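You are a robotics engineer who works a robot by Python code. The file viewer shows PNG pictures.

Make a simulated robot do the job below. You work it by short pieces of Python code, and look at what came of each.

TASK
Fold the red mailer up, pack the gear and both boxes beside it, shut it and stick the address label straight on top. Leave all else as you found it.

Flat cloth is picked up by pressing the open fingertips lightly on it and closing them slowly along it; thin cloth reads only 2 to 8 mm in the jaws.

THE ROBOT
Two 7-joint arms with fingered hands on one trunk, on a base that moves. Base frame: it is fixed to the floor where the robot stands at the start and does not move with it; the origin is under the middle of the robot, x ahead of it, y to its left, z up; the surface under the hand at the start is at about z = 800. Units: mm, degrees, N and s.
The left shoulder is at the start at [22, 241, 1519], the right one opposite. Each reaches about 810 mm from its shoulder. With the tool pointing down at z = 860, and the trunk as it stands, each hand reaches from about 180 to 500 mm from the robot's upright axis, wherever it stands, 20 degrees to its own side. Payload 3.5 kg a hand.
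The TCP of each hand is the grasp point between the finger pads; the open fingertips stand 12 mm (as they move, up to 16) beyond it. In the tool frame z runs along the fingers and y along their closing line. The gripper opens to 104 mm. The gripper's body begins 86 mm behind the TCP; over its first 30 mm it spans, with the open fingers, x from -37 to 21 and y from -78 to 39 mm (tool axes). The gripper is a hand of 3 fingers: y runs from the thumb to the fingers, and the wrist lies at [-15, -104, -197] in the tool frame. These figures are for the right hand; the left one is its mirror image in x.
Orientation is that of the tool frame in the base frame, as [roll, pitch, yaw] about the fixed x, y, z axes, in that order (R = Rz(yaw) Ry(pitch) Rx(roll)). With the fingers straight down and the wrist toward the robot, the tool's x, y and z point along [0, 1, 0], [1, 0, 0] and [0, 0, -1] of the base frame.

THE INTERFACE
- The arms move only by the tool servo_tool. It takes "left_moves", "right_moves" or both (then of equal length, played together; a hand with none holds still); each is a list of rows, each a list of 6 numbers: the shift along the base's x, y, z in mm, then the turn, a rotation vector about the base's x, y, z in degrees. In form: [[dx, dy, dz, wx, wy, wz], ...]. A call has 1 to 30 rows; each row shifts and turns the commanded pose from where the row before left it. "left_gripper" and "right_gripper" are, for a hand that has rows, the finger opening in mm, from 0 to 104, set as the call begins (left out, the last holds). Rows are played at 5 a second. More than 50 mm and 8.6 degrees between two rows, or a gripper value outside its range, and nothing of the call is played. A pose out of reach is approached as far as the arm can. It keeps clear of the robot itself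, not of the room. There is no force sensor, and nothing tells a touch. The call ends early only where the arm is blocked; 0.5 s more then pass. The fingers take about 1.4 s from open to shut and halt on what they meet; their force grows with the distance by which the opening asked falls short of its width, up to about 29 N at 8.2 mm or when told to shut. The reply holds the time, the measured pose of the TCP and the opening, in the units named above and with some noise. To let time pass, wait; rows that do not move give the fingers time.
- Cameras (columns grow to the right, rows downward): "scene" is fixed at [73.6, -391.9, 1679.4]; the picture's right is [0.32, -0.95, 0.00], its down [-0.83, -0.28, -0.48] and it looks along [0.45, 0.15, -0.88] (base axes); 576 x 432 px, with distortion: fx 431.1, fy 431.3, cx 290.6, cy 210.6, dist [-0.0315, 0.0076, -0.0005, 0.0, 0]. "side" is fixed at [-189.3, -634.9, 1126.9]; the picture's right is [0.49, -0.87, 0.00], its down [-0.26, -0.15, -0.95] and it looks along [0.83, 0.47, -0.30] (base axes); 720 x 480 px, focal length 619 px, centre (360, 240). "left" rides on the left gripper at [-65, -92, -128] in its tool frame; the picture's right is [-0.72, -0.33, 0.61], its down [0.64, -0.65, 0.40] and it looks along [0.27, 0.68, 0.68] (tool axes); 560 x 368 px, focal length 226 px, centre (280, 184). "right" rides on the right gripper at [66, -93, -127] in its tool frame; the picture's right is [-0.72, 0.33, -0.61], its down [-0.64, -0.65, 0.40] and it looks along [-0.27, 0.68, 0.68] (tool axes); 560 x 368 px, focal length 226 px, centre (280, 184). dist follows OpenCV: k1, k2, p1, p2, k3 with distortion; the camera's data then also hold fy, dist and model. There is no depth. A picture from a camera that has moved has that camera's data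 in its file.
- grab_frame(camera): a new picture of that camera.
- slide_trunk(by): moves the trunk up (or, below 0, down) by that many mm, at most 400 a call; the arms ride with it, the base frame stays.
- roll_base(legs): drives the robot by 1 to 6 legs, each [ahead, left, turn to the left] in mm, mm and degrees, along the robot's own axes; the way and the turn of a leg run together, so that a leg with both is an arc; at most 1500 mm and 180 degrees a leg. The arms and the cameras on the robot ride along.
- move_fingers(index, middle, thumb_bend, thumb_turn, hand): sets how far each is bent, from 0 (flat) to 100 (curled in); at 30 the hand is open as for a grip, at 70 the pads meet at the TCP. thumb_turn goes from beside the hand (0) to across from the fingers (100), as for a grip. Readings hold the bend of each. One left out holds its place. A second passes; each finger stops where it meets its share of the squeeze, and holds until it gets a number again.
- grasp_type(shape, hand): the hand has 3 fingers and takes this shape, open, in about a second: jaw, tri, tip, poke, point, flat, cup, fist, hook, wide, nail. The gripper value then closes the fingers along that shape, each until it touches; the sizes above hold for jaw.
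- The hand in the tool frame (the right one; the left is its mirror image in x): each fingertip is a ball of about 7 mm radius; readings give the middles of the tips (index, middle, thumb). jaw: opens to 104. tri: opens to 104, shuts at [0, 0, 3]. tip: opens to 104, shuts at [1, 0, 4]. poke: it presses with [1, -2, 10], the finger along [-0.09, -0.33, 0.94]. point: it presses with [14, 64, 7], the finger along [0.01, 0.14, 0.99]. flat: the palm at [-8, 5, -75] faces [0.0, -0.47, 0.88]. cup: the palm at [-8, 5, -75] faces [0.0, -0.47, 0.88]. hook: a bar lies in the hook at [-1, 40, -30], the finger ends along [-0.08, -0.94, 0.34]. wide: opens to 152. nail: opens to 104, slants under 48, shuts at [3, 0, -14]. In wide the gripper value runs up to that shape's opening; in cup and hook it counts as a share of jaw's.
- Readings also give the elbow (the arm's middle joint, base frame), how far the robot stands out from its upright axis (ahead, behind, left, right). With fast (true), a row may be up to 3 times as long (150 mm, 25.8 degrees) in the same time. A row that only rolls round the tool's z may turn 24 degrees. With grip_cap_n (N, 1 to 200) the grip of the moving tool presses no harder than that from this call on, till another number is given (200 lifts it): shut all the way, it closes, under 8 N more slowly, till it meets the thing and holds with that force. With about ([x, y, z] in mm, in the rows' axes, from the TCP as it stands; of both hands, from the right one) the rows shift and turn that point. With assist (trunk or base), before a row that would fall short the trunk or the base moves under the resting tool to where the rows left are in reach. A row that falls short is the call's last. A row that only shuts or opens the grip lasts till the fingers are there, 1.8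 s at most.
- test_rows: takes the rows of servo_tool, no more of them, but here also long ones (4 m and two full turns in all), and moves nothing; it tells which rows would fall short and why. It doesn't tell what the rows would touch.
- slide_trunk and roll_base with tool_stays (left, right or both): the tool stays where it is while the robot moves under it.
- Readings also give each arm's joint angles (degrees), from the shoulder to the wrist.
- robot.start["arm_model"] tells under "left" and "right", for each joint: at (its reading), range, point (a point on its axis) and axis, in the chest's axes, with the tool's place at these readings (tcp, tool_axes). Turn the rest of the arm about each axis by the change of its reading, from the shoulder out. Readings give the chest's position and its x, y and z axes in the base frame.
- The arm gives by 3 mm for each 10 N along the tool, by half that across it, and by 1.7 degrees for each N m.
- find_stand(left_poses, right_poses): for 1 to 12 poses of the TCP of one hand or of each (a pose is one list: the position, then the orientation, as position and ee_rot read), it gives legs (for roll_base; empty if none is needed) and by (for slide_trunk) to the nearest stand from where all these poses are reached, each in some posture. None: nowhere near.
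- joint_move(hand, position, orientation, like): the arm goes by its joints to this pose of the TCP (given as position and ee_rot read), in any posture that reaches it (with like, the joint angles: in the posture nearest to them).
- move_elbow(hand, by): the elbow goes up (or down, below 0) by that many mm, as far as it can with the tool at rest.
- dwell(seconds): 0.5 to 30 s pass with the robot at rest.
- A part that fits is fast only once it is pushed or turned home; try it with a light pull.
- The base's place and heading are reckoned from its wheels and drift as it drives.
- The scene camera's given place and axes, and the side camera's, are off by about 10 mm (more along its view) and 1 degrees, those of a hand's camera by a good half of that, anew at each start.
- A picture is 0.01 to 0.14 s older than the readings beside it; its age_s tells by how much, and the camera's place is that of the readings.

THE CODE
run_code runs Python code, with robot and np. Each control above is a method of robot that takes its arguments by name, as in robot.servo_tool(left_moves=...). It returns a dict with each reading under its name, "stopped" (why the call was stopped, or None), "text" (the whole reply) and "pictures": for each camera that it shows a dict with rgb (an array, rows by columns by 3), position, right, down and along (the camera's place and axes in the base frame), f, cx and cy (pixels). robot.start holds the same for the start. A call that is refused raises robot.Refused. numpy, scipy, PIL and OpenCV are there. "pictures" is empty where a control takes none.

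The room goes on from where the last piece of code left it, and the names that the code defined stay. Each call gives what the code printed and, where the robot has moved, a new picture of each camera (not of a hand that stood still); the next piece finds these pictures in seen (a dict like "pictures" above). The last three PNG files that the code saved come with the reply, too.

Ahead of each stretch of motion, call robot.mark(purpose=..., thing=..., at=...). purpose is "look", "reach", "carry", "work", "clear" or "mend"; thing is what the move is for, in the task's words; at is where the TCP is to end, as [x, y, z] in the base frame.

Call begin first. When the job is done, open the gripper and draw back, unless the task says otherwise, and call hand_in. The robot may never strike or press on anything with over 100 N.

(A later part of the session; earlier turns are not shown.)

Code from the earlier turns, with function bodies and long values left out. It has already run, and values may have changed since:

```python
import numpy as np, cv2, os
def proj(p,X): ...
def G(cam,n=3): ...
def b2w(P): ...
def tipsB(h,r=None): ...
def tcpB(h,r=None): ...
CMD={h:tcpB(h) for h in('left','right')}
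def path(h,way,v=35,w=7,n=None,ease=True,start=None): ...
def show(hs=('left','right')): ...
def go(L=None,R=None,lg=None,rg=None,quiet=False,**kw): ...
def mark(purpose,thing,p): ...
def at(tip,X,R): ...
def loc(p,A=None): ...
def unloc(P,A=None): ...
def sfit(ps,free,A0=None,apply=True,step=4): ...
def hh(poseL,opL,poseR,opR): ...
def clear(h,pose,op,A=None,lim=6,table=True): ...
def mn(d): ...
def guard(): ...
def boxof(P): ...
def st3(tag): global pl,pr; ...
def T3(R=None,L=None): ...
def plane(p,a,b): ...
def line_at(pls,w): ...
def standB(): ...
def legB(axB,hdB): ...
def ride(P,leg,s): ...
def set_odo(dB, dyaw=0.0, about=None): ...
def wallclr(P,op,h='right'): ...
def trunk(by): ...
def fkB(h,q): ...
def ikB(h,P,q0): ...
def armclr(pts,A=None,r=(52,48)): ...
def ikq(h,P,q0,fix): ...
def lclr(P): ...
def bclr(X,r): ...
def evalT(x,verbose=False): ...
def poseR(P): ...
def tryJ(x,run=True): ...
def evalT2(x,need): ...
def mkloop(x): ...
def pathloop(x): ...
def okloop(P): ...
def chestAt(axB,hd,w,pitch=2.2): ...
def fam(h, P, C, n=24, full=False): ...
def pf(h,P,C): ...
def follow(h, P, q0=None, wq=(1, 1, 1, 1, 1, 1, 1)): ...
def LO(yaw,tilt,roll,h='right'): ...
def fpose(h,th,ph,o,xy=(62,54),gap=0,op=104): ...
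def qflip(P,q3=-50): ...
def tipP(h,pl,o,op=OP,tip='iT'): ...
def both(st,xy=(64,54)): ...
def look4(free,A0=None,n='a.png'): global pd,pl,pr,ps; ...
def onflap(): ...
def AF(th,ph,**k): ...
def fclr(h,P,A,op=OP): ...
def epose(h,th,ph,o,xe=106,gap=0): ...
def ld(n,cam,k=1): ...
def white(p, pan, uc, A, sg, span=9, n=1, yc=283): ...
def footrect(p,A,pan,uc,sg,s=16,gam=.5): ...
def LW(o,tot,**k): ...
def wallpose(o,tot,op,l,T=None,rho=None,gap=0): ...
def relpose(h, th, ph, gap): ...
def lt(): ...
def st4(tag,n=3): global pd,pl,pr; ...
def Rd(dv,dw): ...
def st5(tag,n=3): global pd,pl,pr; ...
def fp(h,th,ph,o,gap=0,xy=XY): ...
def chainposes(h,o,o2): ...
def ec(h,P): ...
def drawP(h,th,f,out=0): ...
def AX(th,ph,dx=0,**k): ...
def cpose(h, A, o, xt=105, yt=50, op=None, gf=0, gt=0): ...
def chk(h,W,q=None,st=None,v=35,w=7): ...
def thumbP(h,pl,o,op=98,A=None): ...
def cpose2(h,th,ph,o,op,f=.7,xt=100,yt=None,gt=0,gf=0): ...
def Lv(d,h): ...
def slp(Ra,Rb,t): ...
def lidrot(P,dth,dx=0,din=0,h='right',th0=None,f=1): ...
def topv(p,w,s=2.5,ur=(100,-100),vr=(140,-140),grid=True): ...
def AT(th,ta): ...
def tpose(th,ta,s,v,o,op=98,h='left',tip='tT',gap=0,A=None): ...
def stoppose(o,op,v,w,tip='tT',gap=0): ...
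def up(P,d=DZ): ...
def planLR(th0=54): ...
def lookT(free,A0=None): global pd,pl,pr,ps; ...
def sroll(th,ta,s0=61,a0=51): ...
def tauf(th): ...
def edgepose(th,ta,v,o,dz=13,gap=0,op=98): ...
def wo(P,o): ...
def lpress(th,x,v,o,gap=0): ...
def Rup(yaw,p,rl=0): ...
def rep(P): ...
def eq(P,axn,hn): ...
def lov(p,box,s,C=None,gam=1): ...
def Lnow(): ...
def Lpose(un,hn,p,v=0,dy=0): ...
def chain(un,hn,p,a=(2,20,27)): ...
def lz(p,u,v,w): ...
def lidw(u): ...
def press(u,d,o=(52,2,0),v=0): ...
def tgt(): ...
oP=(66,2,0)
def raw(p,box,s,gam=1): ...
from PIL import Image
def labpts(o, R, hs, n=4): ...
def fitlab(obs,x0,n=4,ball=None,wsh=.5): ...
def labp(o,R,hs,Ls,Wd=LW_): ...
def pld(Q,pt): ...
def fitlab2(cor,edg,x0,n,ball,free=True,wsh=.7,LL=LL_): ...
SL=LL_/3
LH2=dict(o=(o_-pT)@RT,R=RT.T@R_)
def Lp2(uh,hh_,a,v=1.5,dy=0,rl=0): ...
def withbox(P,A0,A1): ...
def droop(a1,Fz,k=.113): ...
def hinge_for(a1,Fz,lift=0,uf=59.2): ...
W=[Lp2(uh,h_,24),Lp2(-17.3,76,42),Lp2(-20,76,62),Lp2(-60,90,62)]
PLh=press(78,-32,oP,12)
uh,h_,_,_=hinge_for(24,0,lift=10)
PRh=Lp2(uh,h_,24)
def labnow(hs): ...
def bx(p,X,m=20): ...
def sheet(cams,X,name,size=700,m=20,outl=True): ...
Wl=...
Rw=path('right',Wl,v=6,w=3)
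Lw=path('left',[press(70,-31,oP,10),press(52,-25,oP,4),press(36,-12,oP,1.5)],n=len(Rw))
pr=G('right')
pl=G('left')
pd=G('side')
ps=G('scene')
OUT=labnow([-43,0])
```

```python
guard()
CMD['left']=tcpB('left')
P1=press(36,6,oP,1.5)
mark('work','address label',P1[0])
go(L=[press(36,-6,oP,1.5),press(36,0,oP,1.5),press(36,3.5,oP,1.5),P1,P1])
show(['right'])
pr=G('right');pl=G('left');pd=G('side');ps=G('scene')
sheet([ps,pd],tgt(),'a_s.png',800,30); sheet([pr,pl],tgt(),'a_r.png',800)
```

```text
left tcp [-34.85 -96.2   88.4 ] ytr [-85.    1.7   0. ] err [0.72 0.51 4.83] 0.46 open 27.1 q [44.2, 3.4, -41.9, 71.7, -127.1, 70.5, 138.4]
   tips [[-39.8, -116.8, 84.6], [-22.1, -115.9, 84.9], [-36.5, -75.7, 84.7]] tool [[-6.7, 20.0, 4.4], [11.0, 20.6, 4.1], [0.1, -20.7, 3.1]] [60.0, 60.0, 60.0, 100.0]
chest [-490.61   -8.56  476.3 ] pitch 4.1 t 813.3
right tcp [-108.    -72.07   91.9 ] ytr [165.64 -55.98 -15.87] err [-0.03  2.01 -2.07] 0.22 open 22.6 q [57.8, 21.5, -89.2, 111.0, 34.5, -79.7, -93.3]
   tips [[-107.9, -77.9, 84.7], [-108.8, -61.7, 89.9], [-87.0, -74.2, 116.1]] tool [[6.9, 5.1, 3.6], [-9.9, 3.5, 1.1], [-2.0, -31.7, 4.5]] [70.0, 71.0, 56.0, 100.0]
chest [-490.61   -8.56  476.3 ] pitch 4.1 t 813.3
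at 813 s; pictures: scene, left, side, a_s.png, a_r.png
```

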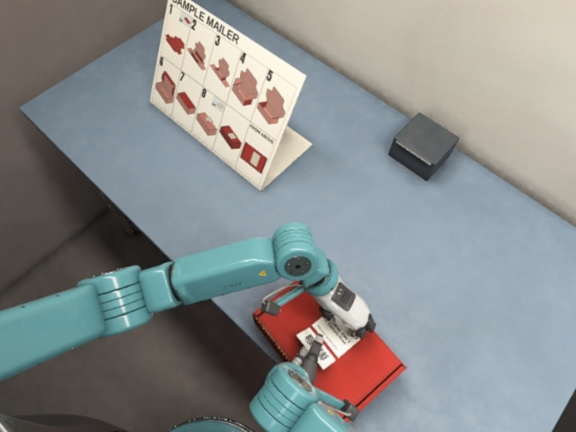

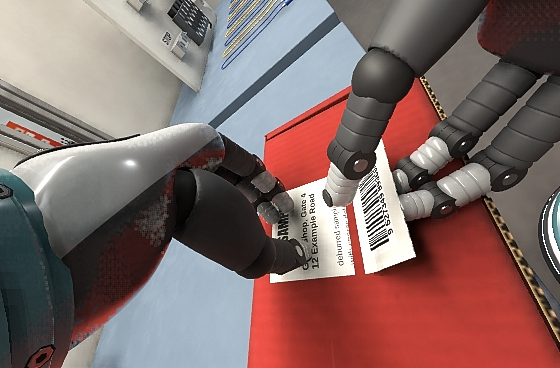

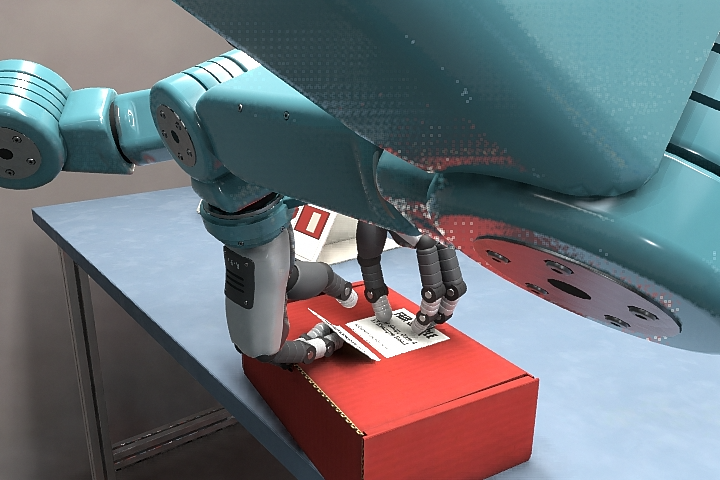

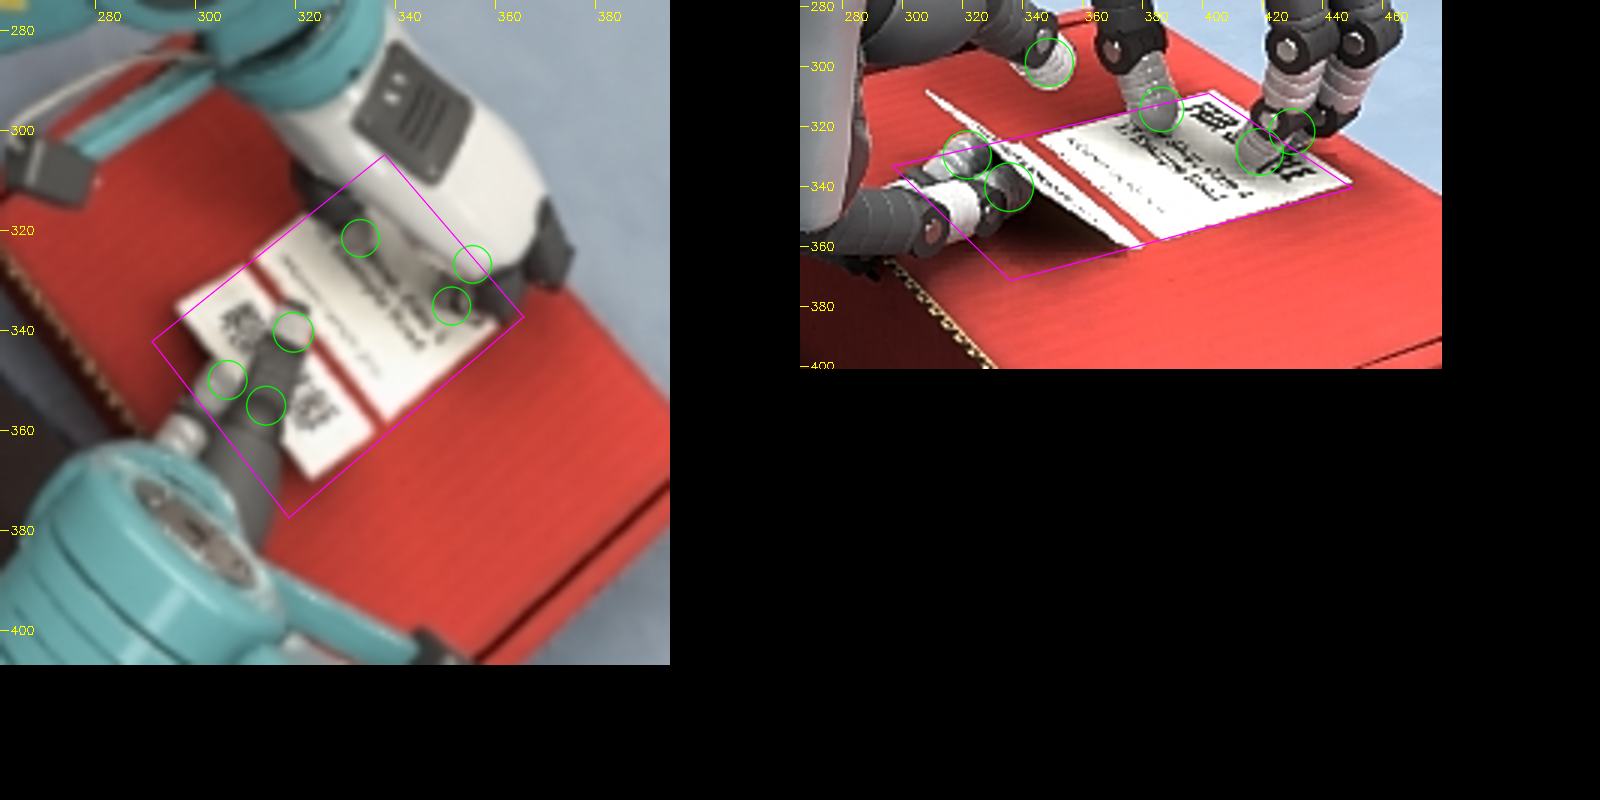

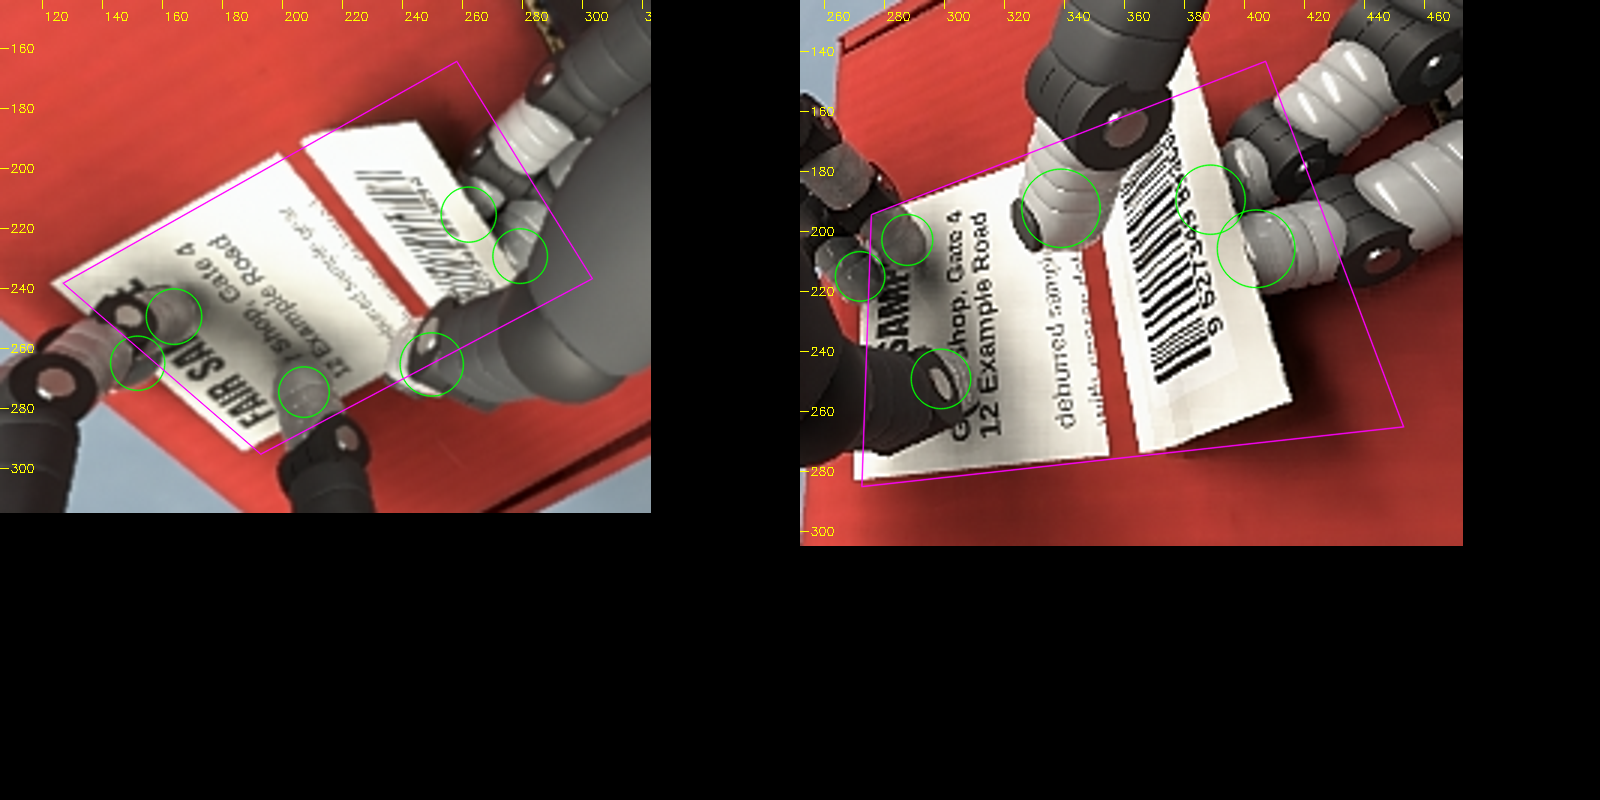

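```python
guard()
P2=press(-.5,7,oP,1.5)
mark('work','address label',P2[0])
Lw=[press(36,-1,oP,1.5),press(30,-8,oP,1.5),press(17,-10,oP,1.5),press(4,-8,oP,1.5),press(-.5,-2,oP,1.5),press(-.5,3.5,oP,1.5),P2,P2]
PRu=wo(CMD['right'],(0,0,1.6))
print(min(hh(a,26,PRu,45)[1] for a in Lw))
go(L=Lw,R=[PRu]*len(Lw))
pr=G('right');pl=G('left');pd=G('side');ps=G('scene')
sheet([ps,pd],tgt(),'a_s.png',800,30); sheet([pr,pl],tgt(),'a_r.png',800)
```

```text
12.7
left tcp [-70.39 -84.41  87.  ] ytr [-84.91   1.7    0.2 ] err [-0.23  0.63  5.45] 0.44 open 27.7 q [38.0, 6.9, -41.8, 83.7, -130.1, 73.0, 143.1]
   tips [[-75.3, -105.0, 83.2], [-57.6, -104.1, 83.6], [-72.1, -63.9, 83.3]] tool [[-6.7, 20.0, 4.4], [11.0, 20.6, 4.1], [0.1, -20.7, 3.1]] [60.0, 60.0, 60.0, 100.0]
right tcp [-108.28  -73.06   92.9 ] ytr [165.8  -56.07 -15.91] err [-0.32  1.02 -2.67] 0.28 open 23.8 q [57.9, 21.5, -89.1, 111.1, 34.6, -80.0, -93.3]
   tips [[-108.1, -78.9, 85.7], [-107.9, -61.4, 88.2], [-86.4, -75.2, 119.6]] tool [[6.9, 5.1, 3.6], [-10.8, 5.3, 3.7], [-2.3, -34.3, 3.9]] [70.0, 71.0, 55.0, 100.0]
chest [-490.71   -8.58  476.  ] pitch 4.1 t 815.1
at 815 s; pictures: scene, left, side, a_s.png, a_r.png
```

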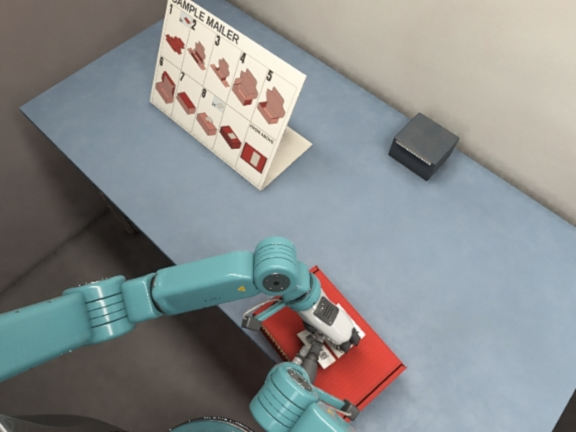

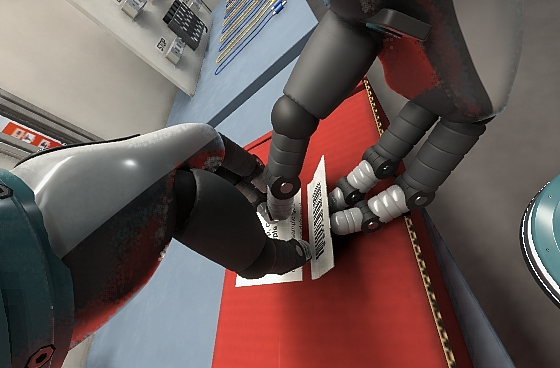

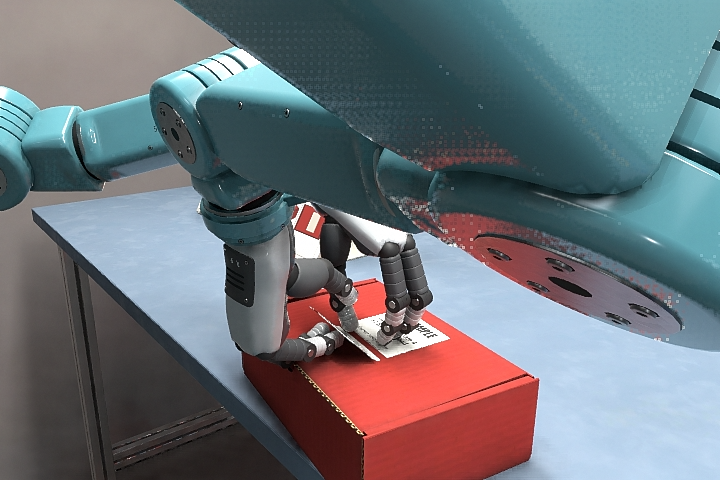

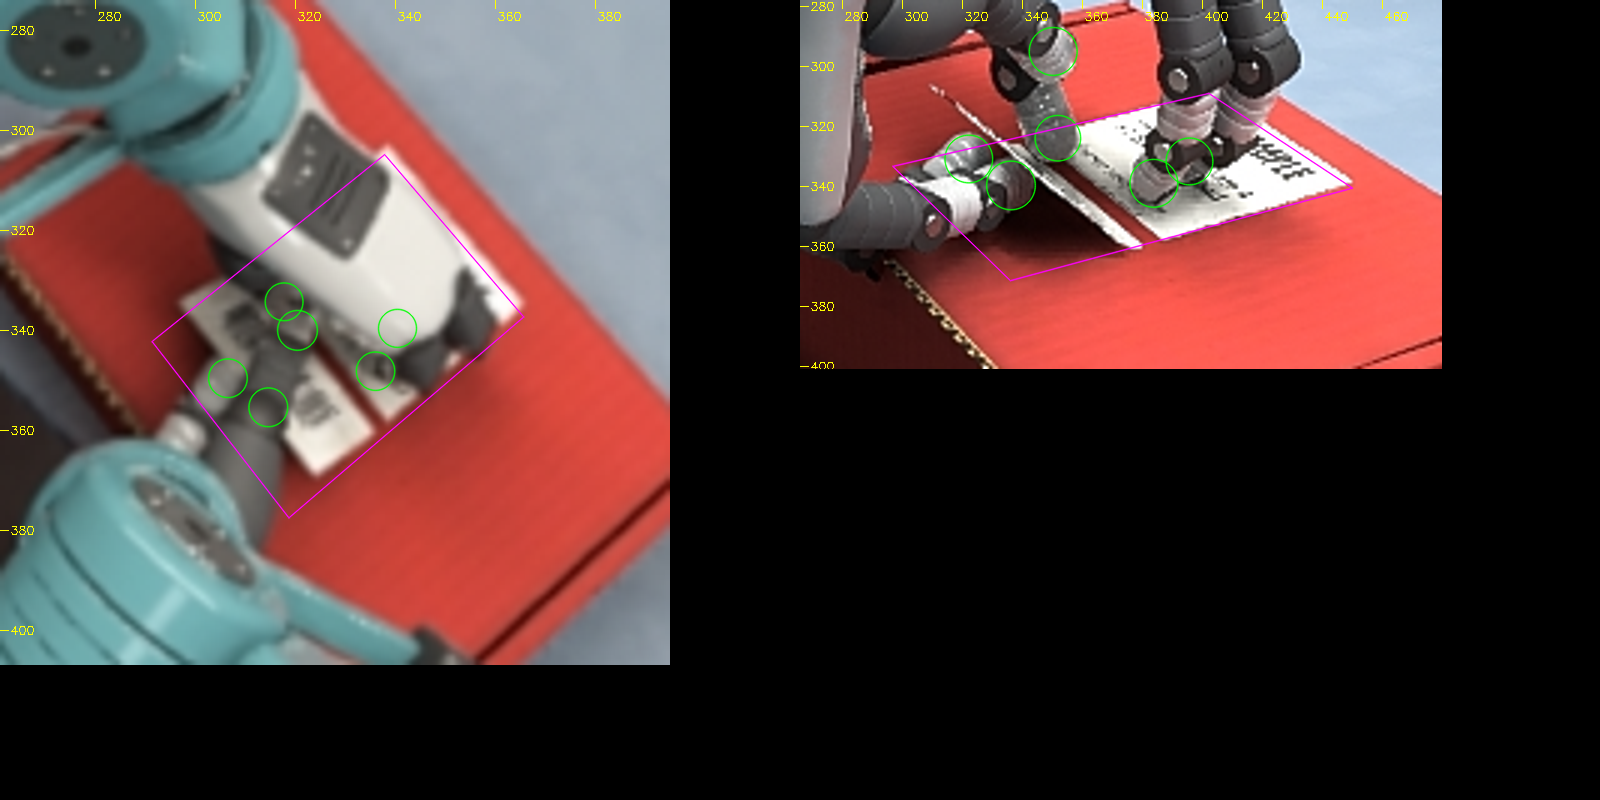

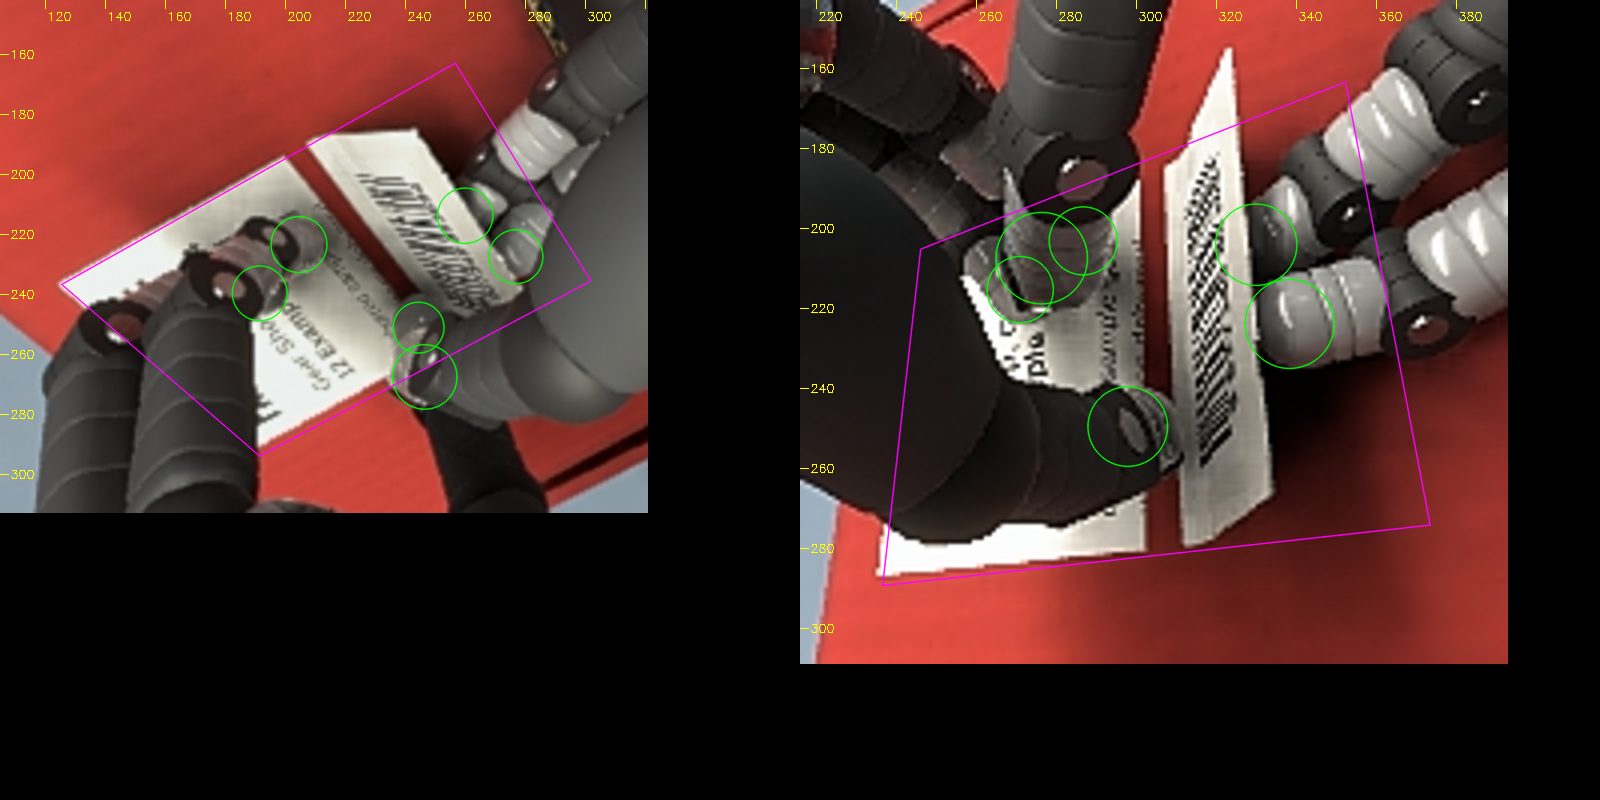

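```python
guard()
P3=press(-.5,9,oP,1.5)
R0_=CMD['right']; dpull=np.array([-np.cos(np.radians(35)),0,np.sin(np.radians(35))])
mark('clear','address label',wo(R0_,dpull*7)[0])
go(L=[P3]*5,R=[R0_,wo(R0_,dpull*2),wo(R0_,dpull*4.5),wo(R0_,dpull*7),wo(R0_,dpull*7)])
pr=G('right');pl=G('left');pd=G('side');ps=G('scene')
sheet([ps,pd],tgt(),'a_s.png',800,30); sheet([pr,pl],tgt(),'a_r.png',800)
```

```text
left tcp [-70.01 -85.14  86.9 ] ytr [-84.91   1.5    0.2 ] err [ 0.15 -0.1   7.35] 0.59 open 25.9 q [38.2, 6.7, -41.9, 83.4, -130.1, 73.2, 143.2]
   tips [[-74.9, -105.8, 83.0], [-57.2, -104.8, 83.4], [-72.5, -64.9, 83.9]] tool [[-6.7, 20.0, 4.4], [11.0, 20.6, 4.1], [-0.7, -20.5, 2.5]] [60.0, 60.0, 60.0, 100.0]
right tcp [-112.67  -71.42   96.7 ] ytr [165.8  -56.07 -15.91] err [ 0.73  0.83 -2.88] 0.28 open 24.3 q [58.0, 21.3, -89.1, 112.4, 34.5, -81.1, -92.5]
   tips [[-112.5, -77.3, 89.5], [-112.3, -59.8, 92.0], [-90.8, -73.6, 123.4]] tool [[6.9, 5.1, 3.6], [-10.8, 5.3, 3.7], [-2.3, -34.3, 3.9]] [70.0, 71.0, 56.0, 100.0]
chest [-490.85   -8.82  475.9 ] pitch 4.1 t 816.6
at 817 s; pictures: scene, right, side, a_s.png, a_r.png
```

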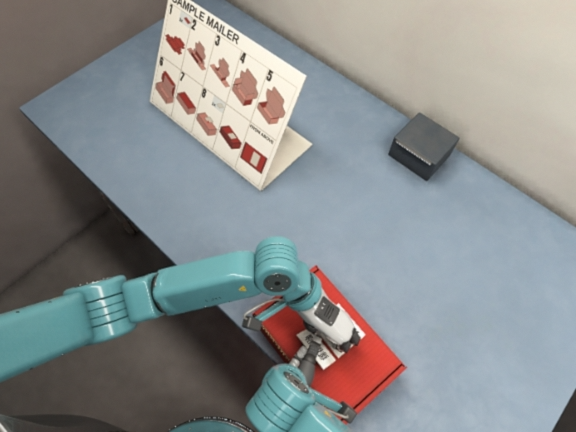

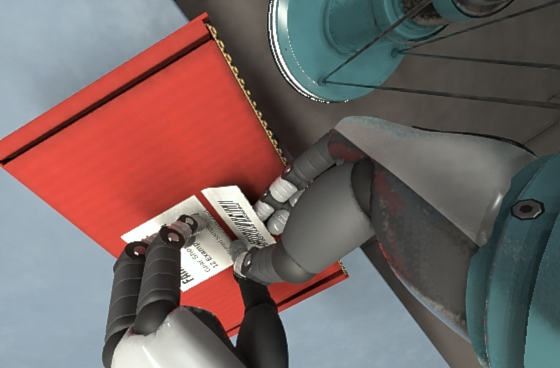

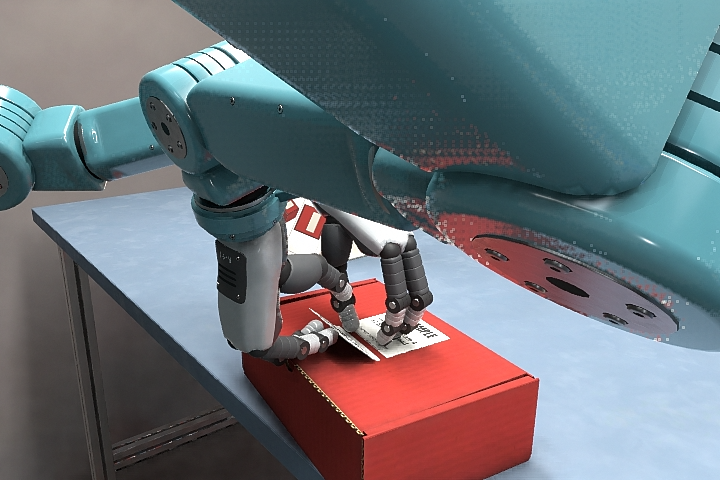

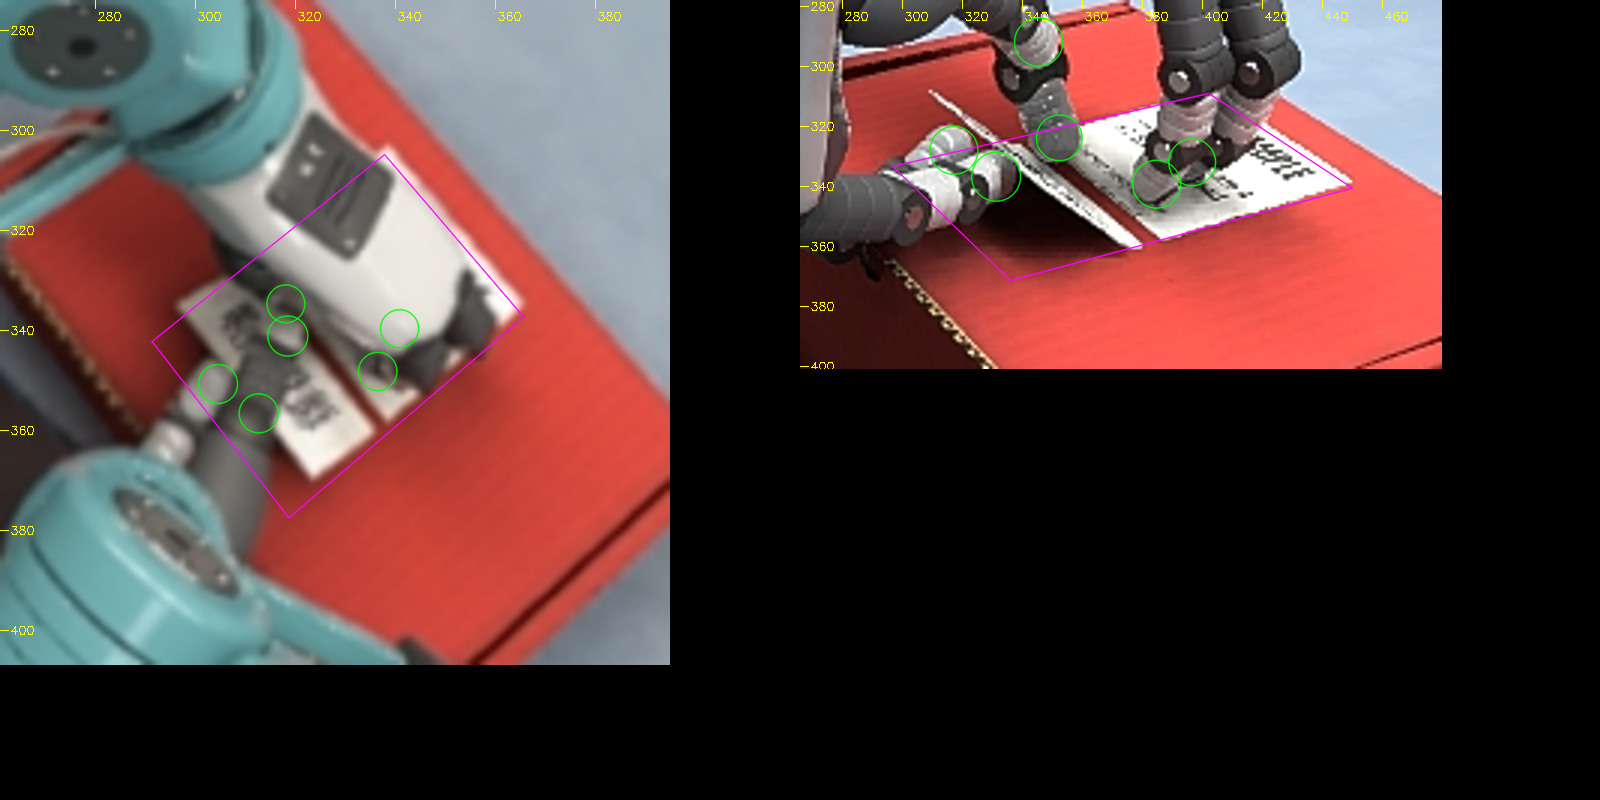

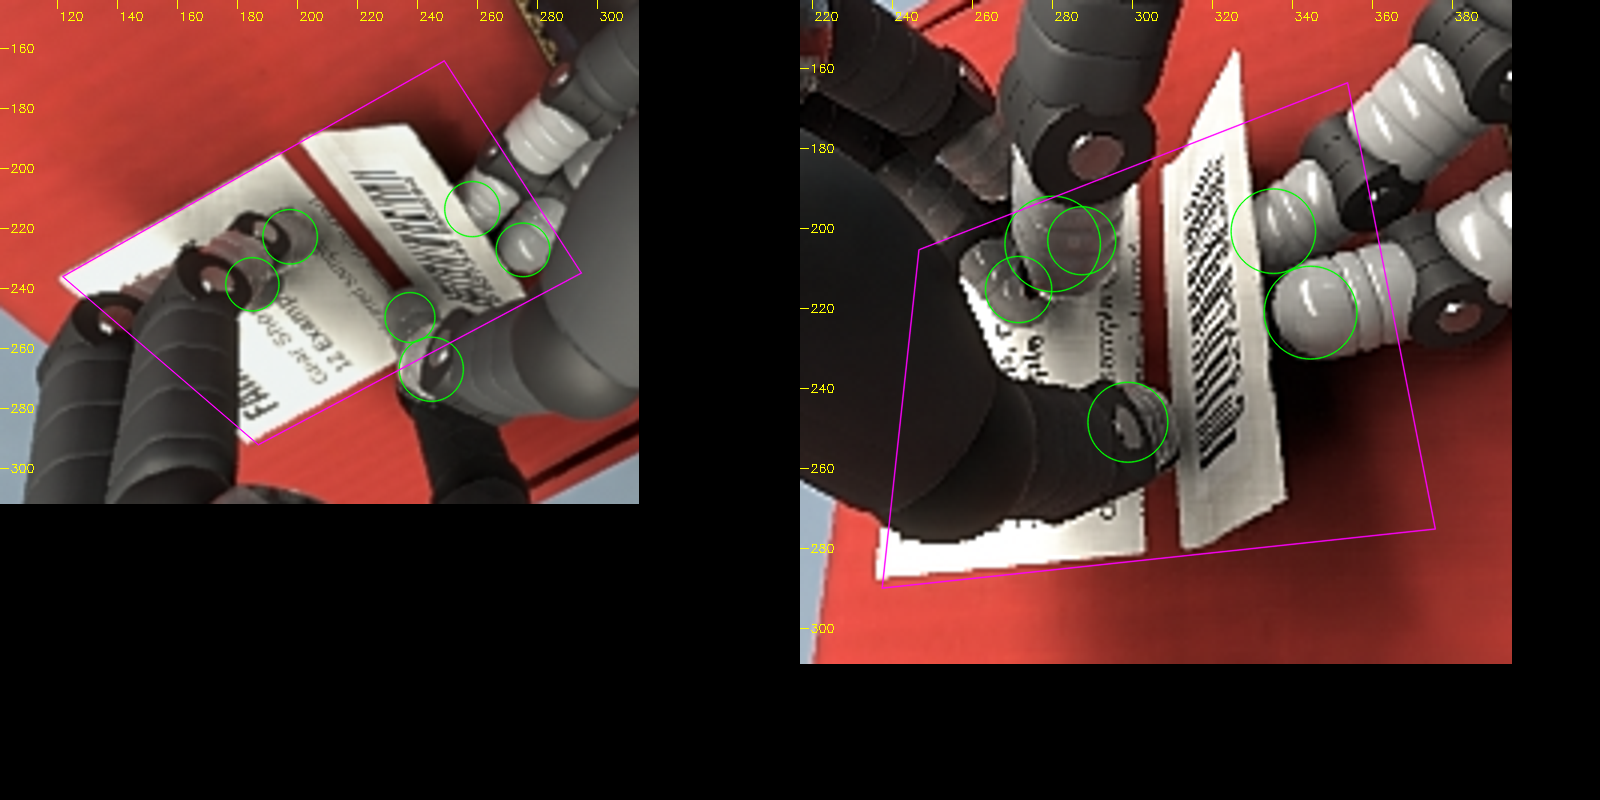

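```python
guard()
R1_=CMD['right']; PRo=wo(R1_,(-26,-1,8))
mark('clear','address label',PRo[0])
go(R=path('right',[wo(R1_,(-10,0,2.5)),PRo],v=6))
pr=G('right');pl=G('left');pd=G('side');ps=G('scene')
sheet([ps,pd],tgt(),'a_s.png',800,30); sheet([pr,pl],tgt(),'a_r.png',800)
```

```text
right tcp [-138.56  -63.93  106.8 ] ytr [165.8  -56.07 -15.91] err [-0.21  0.95 -0.78] 0.28 open 24.5 q [57.2, 20.7, -89.9, 117.3, 33.0, -85.3, -88.8]
   tips [[-138.4, -69.8, 99.6], [-138.2, -52.3, 102.1], [-116.7, -66.1, 133.5]] tool [[6.9, 5.1, 3.6], [-10.8, 5.3, 3.7], [-2.3, -34.3, 3.9]] [70.0, 71.0, 56.0, 100.0]
chest [-490.9    -8.63  475.9 ] pitch 4.1 t 818.8
at 819 s; pictures: scene, right, side, a_s.png, a_r.png
```

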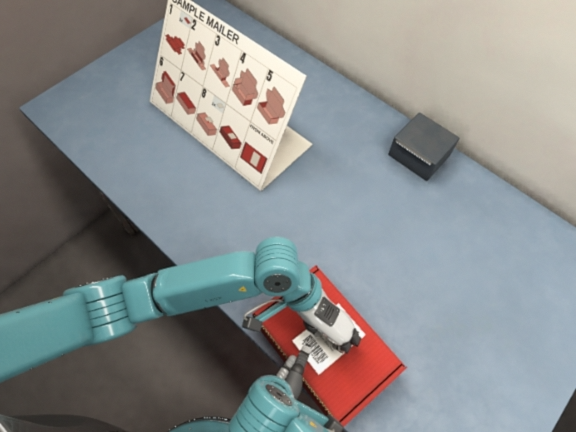

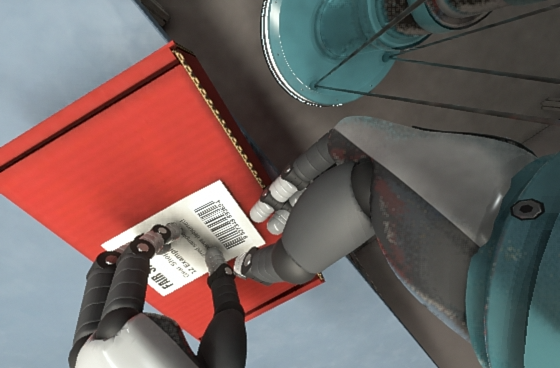

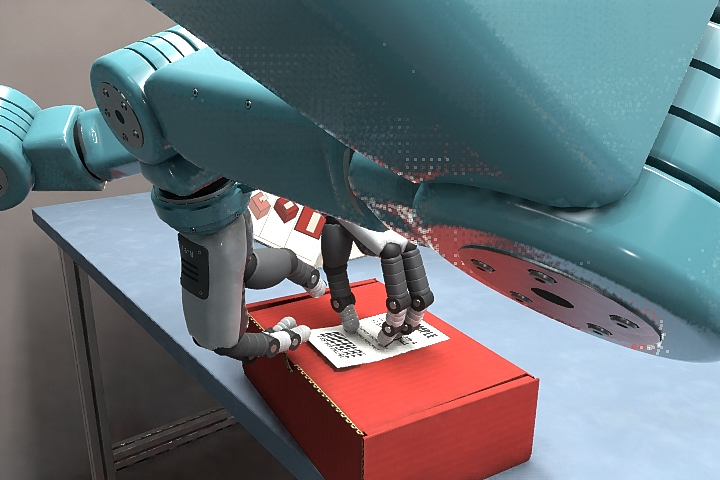

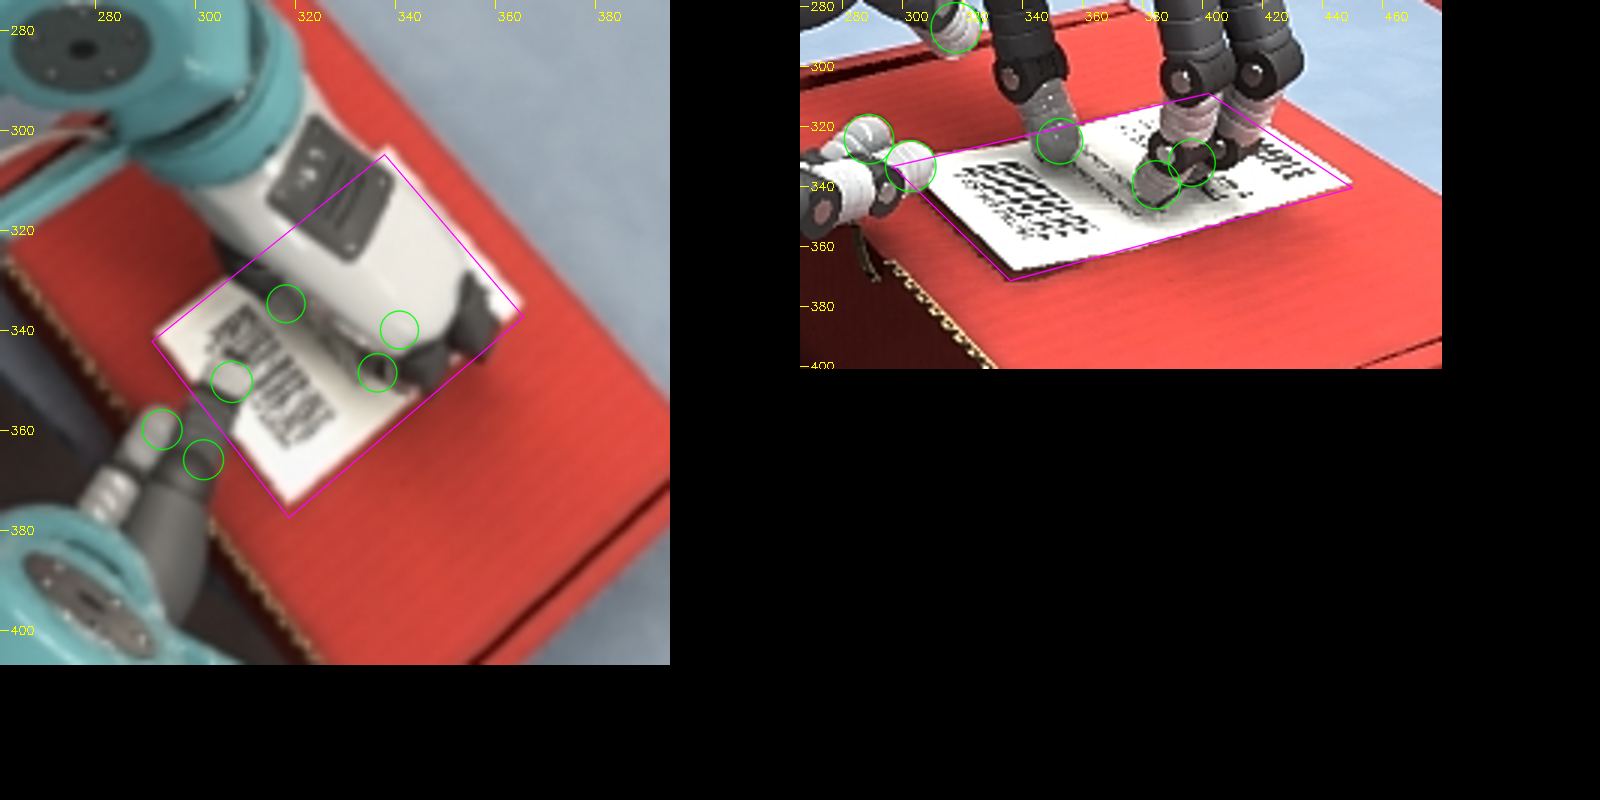

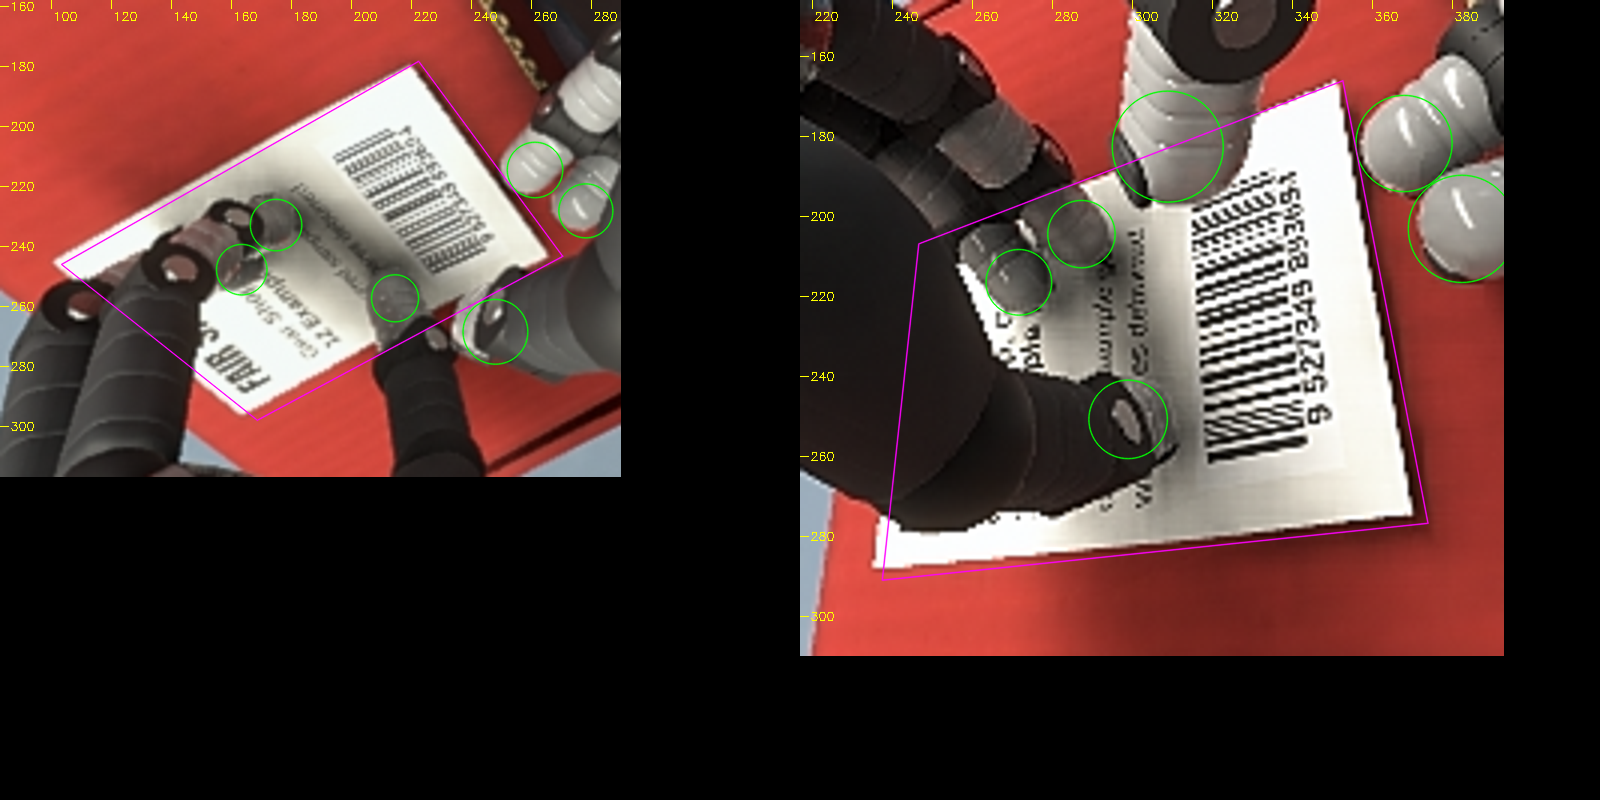

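```python
guard()
sfit([ps,pd,pr],['du','dv','yaw'])
CMD['right']=tcpB('right'); RR=CMD['right'][1]; itip=np.array([6.9,5.1,3.6])
print(unloc(tipsB('right')).round(1))
PP0=at(itip,loc([-97,-14,57]),RR)
Rw=path('right',[at(itip,loc([-90,-7,96]),RR),at(itip,loc([-99,-11,78]),RR),PP0],n=9)
P4=press(-39,7.5,oP,1.5)
Lw=[press(-.5,1,oP,1.5),press(-5,-8,oP,1.5),press(-18,-12,oP,1.5),press(-32,-11,oP,1.5),press(-39,-5,oP,1.5),press(-39,1,oP,1.5),press(-39,5,oP,1.5),P4,P4]
print([hh(a,26,b,45) for a,b in zip(Lw,Rw)])
print([clear('right',b,0,lim=10) for b in Rw[::2]],clear('right',Rw[-1],45,lim=12))
print(chk('right',[PP0,wo(PP0,(50,6,0))]),chk('left',[P4]),round(float(np.linalg.norm((PP0[0]+PP0[1]@[-15,-104,-197])[:2]-[-518.7,-4.3]))))
print('thumb',unloc(PP0[0]+RR@[-2.3,-34.3,3.9]),'middle',unloc(PP0[0]+RR@[-10.8,5.3,3.7]))
```

```text
{'du': -72.2, 'dv': -87.3, 'yaw': -18.6} cost 581 -> 317
[[-68.3  -4.5  99.6]
 [-73.7  12.2 102.1]
 [-48.9   5.9 133.5]]
[('t/tT', 33.2), ('t/tT', 35.8), ('t/tT', 31.5), ('t/tT', 26.3), ('t/tT', 25.9), ('t/tT', 27.3), ('t/tT', 27.8), ('t/tT', 27.9), ('t/tT', 27.9)]
[{}, {}, {}, {'tT-F': 8.4}, {'tT-F': 5.1, 't-F': 6.8, 'tT-tuck': 9.5}] {'tT-F': 4.6, 'tT-lid': 8.6, 't-F': 8.6, 'tT-tuck': 8.9}
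[([52, 21, -95, 117, 25, -83, -86], 'e', 0.0, 'dq', 4, 'q6', 83), ([55, 22, -92, 109, 31, -77, -92], 'e', 0.0, 'dq', 4, 'q6', 77)] [([32, 11, -43, 94, -132, 74, 147], 'e', 0.0, 'dq', 5, 'q6', 73)] 252
thumb [-77.6   -3.57  90.94] middle [-102.34    2.69   59.49]
at 819 s; pictures: none, as the robot has not moved
```

```python
guard()
mark('work','address label',P4[0])
go(L=Lw,R=Rw)
pr=G('right');pl=G('left');pd=G('side');ps=G('scene')
sheet([ps,pd],tgt(),'a_s.png',800,40,False); sheet([pr,pl],tgt(),'a_r.png',800,20,False)
```

```text
left tcp [-108.88  -73.1    85.  ] ytr [-84.91   1.6    0.2 ] err [-0.21  0.34  5.02] 0.56 open 28.0 q [32.3, 10.4, -42.8, 94.6, -132.7, 74.7, 147.9]
   tips [[-113.8, -93.7, 81.1], [-96.1, -92.7, 81.5], [-110.6, -52.6, 80.7]] tool [[-6.7, 20.0, 4.4], [11.0, 20.6, 4.1], [0.1, -20.7, 3.7]] [60.0, 60.0, 59.0, 100.0]
right tcp [-168.74  -62.69   63.9 ] ytr [165.8  -56.07 -15.91] err [ 0.01  1.11 -0.32] 0.0 open 24.5 q [52.2, 21.0, -95.1, 116.2, 25.3, -82.3, -85.8]
   tips [[-168.6, -68.6, 56.7], [-168.3, -51.0, 59.2], [-146.9, -64.8, 90.6]] tool [[6.9, 5.1, 3.6], [-10.8, 5.3, 3.7], [-2.3, -34.3, 3.9]] [70.0, 71.0, 56.0, 100.0]
chest [-490.61   -8.56  475.9 ] pitch 4.1 t 821.1
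at 821 s; pictures: scene, right, left, side, a_s.png, a_r.png
```

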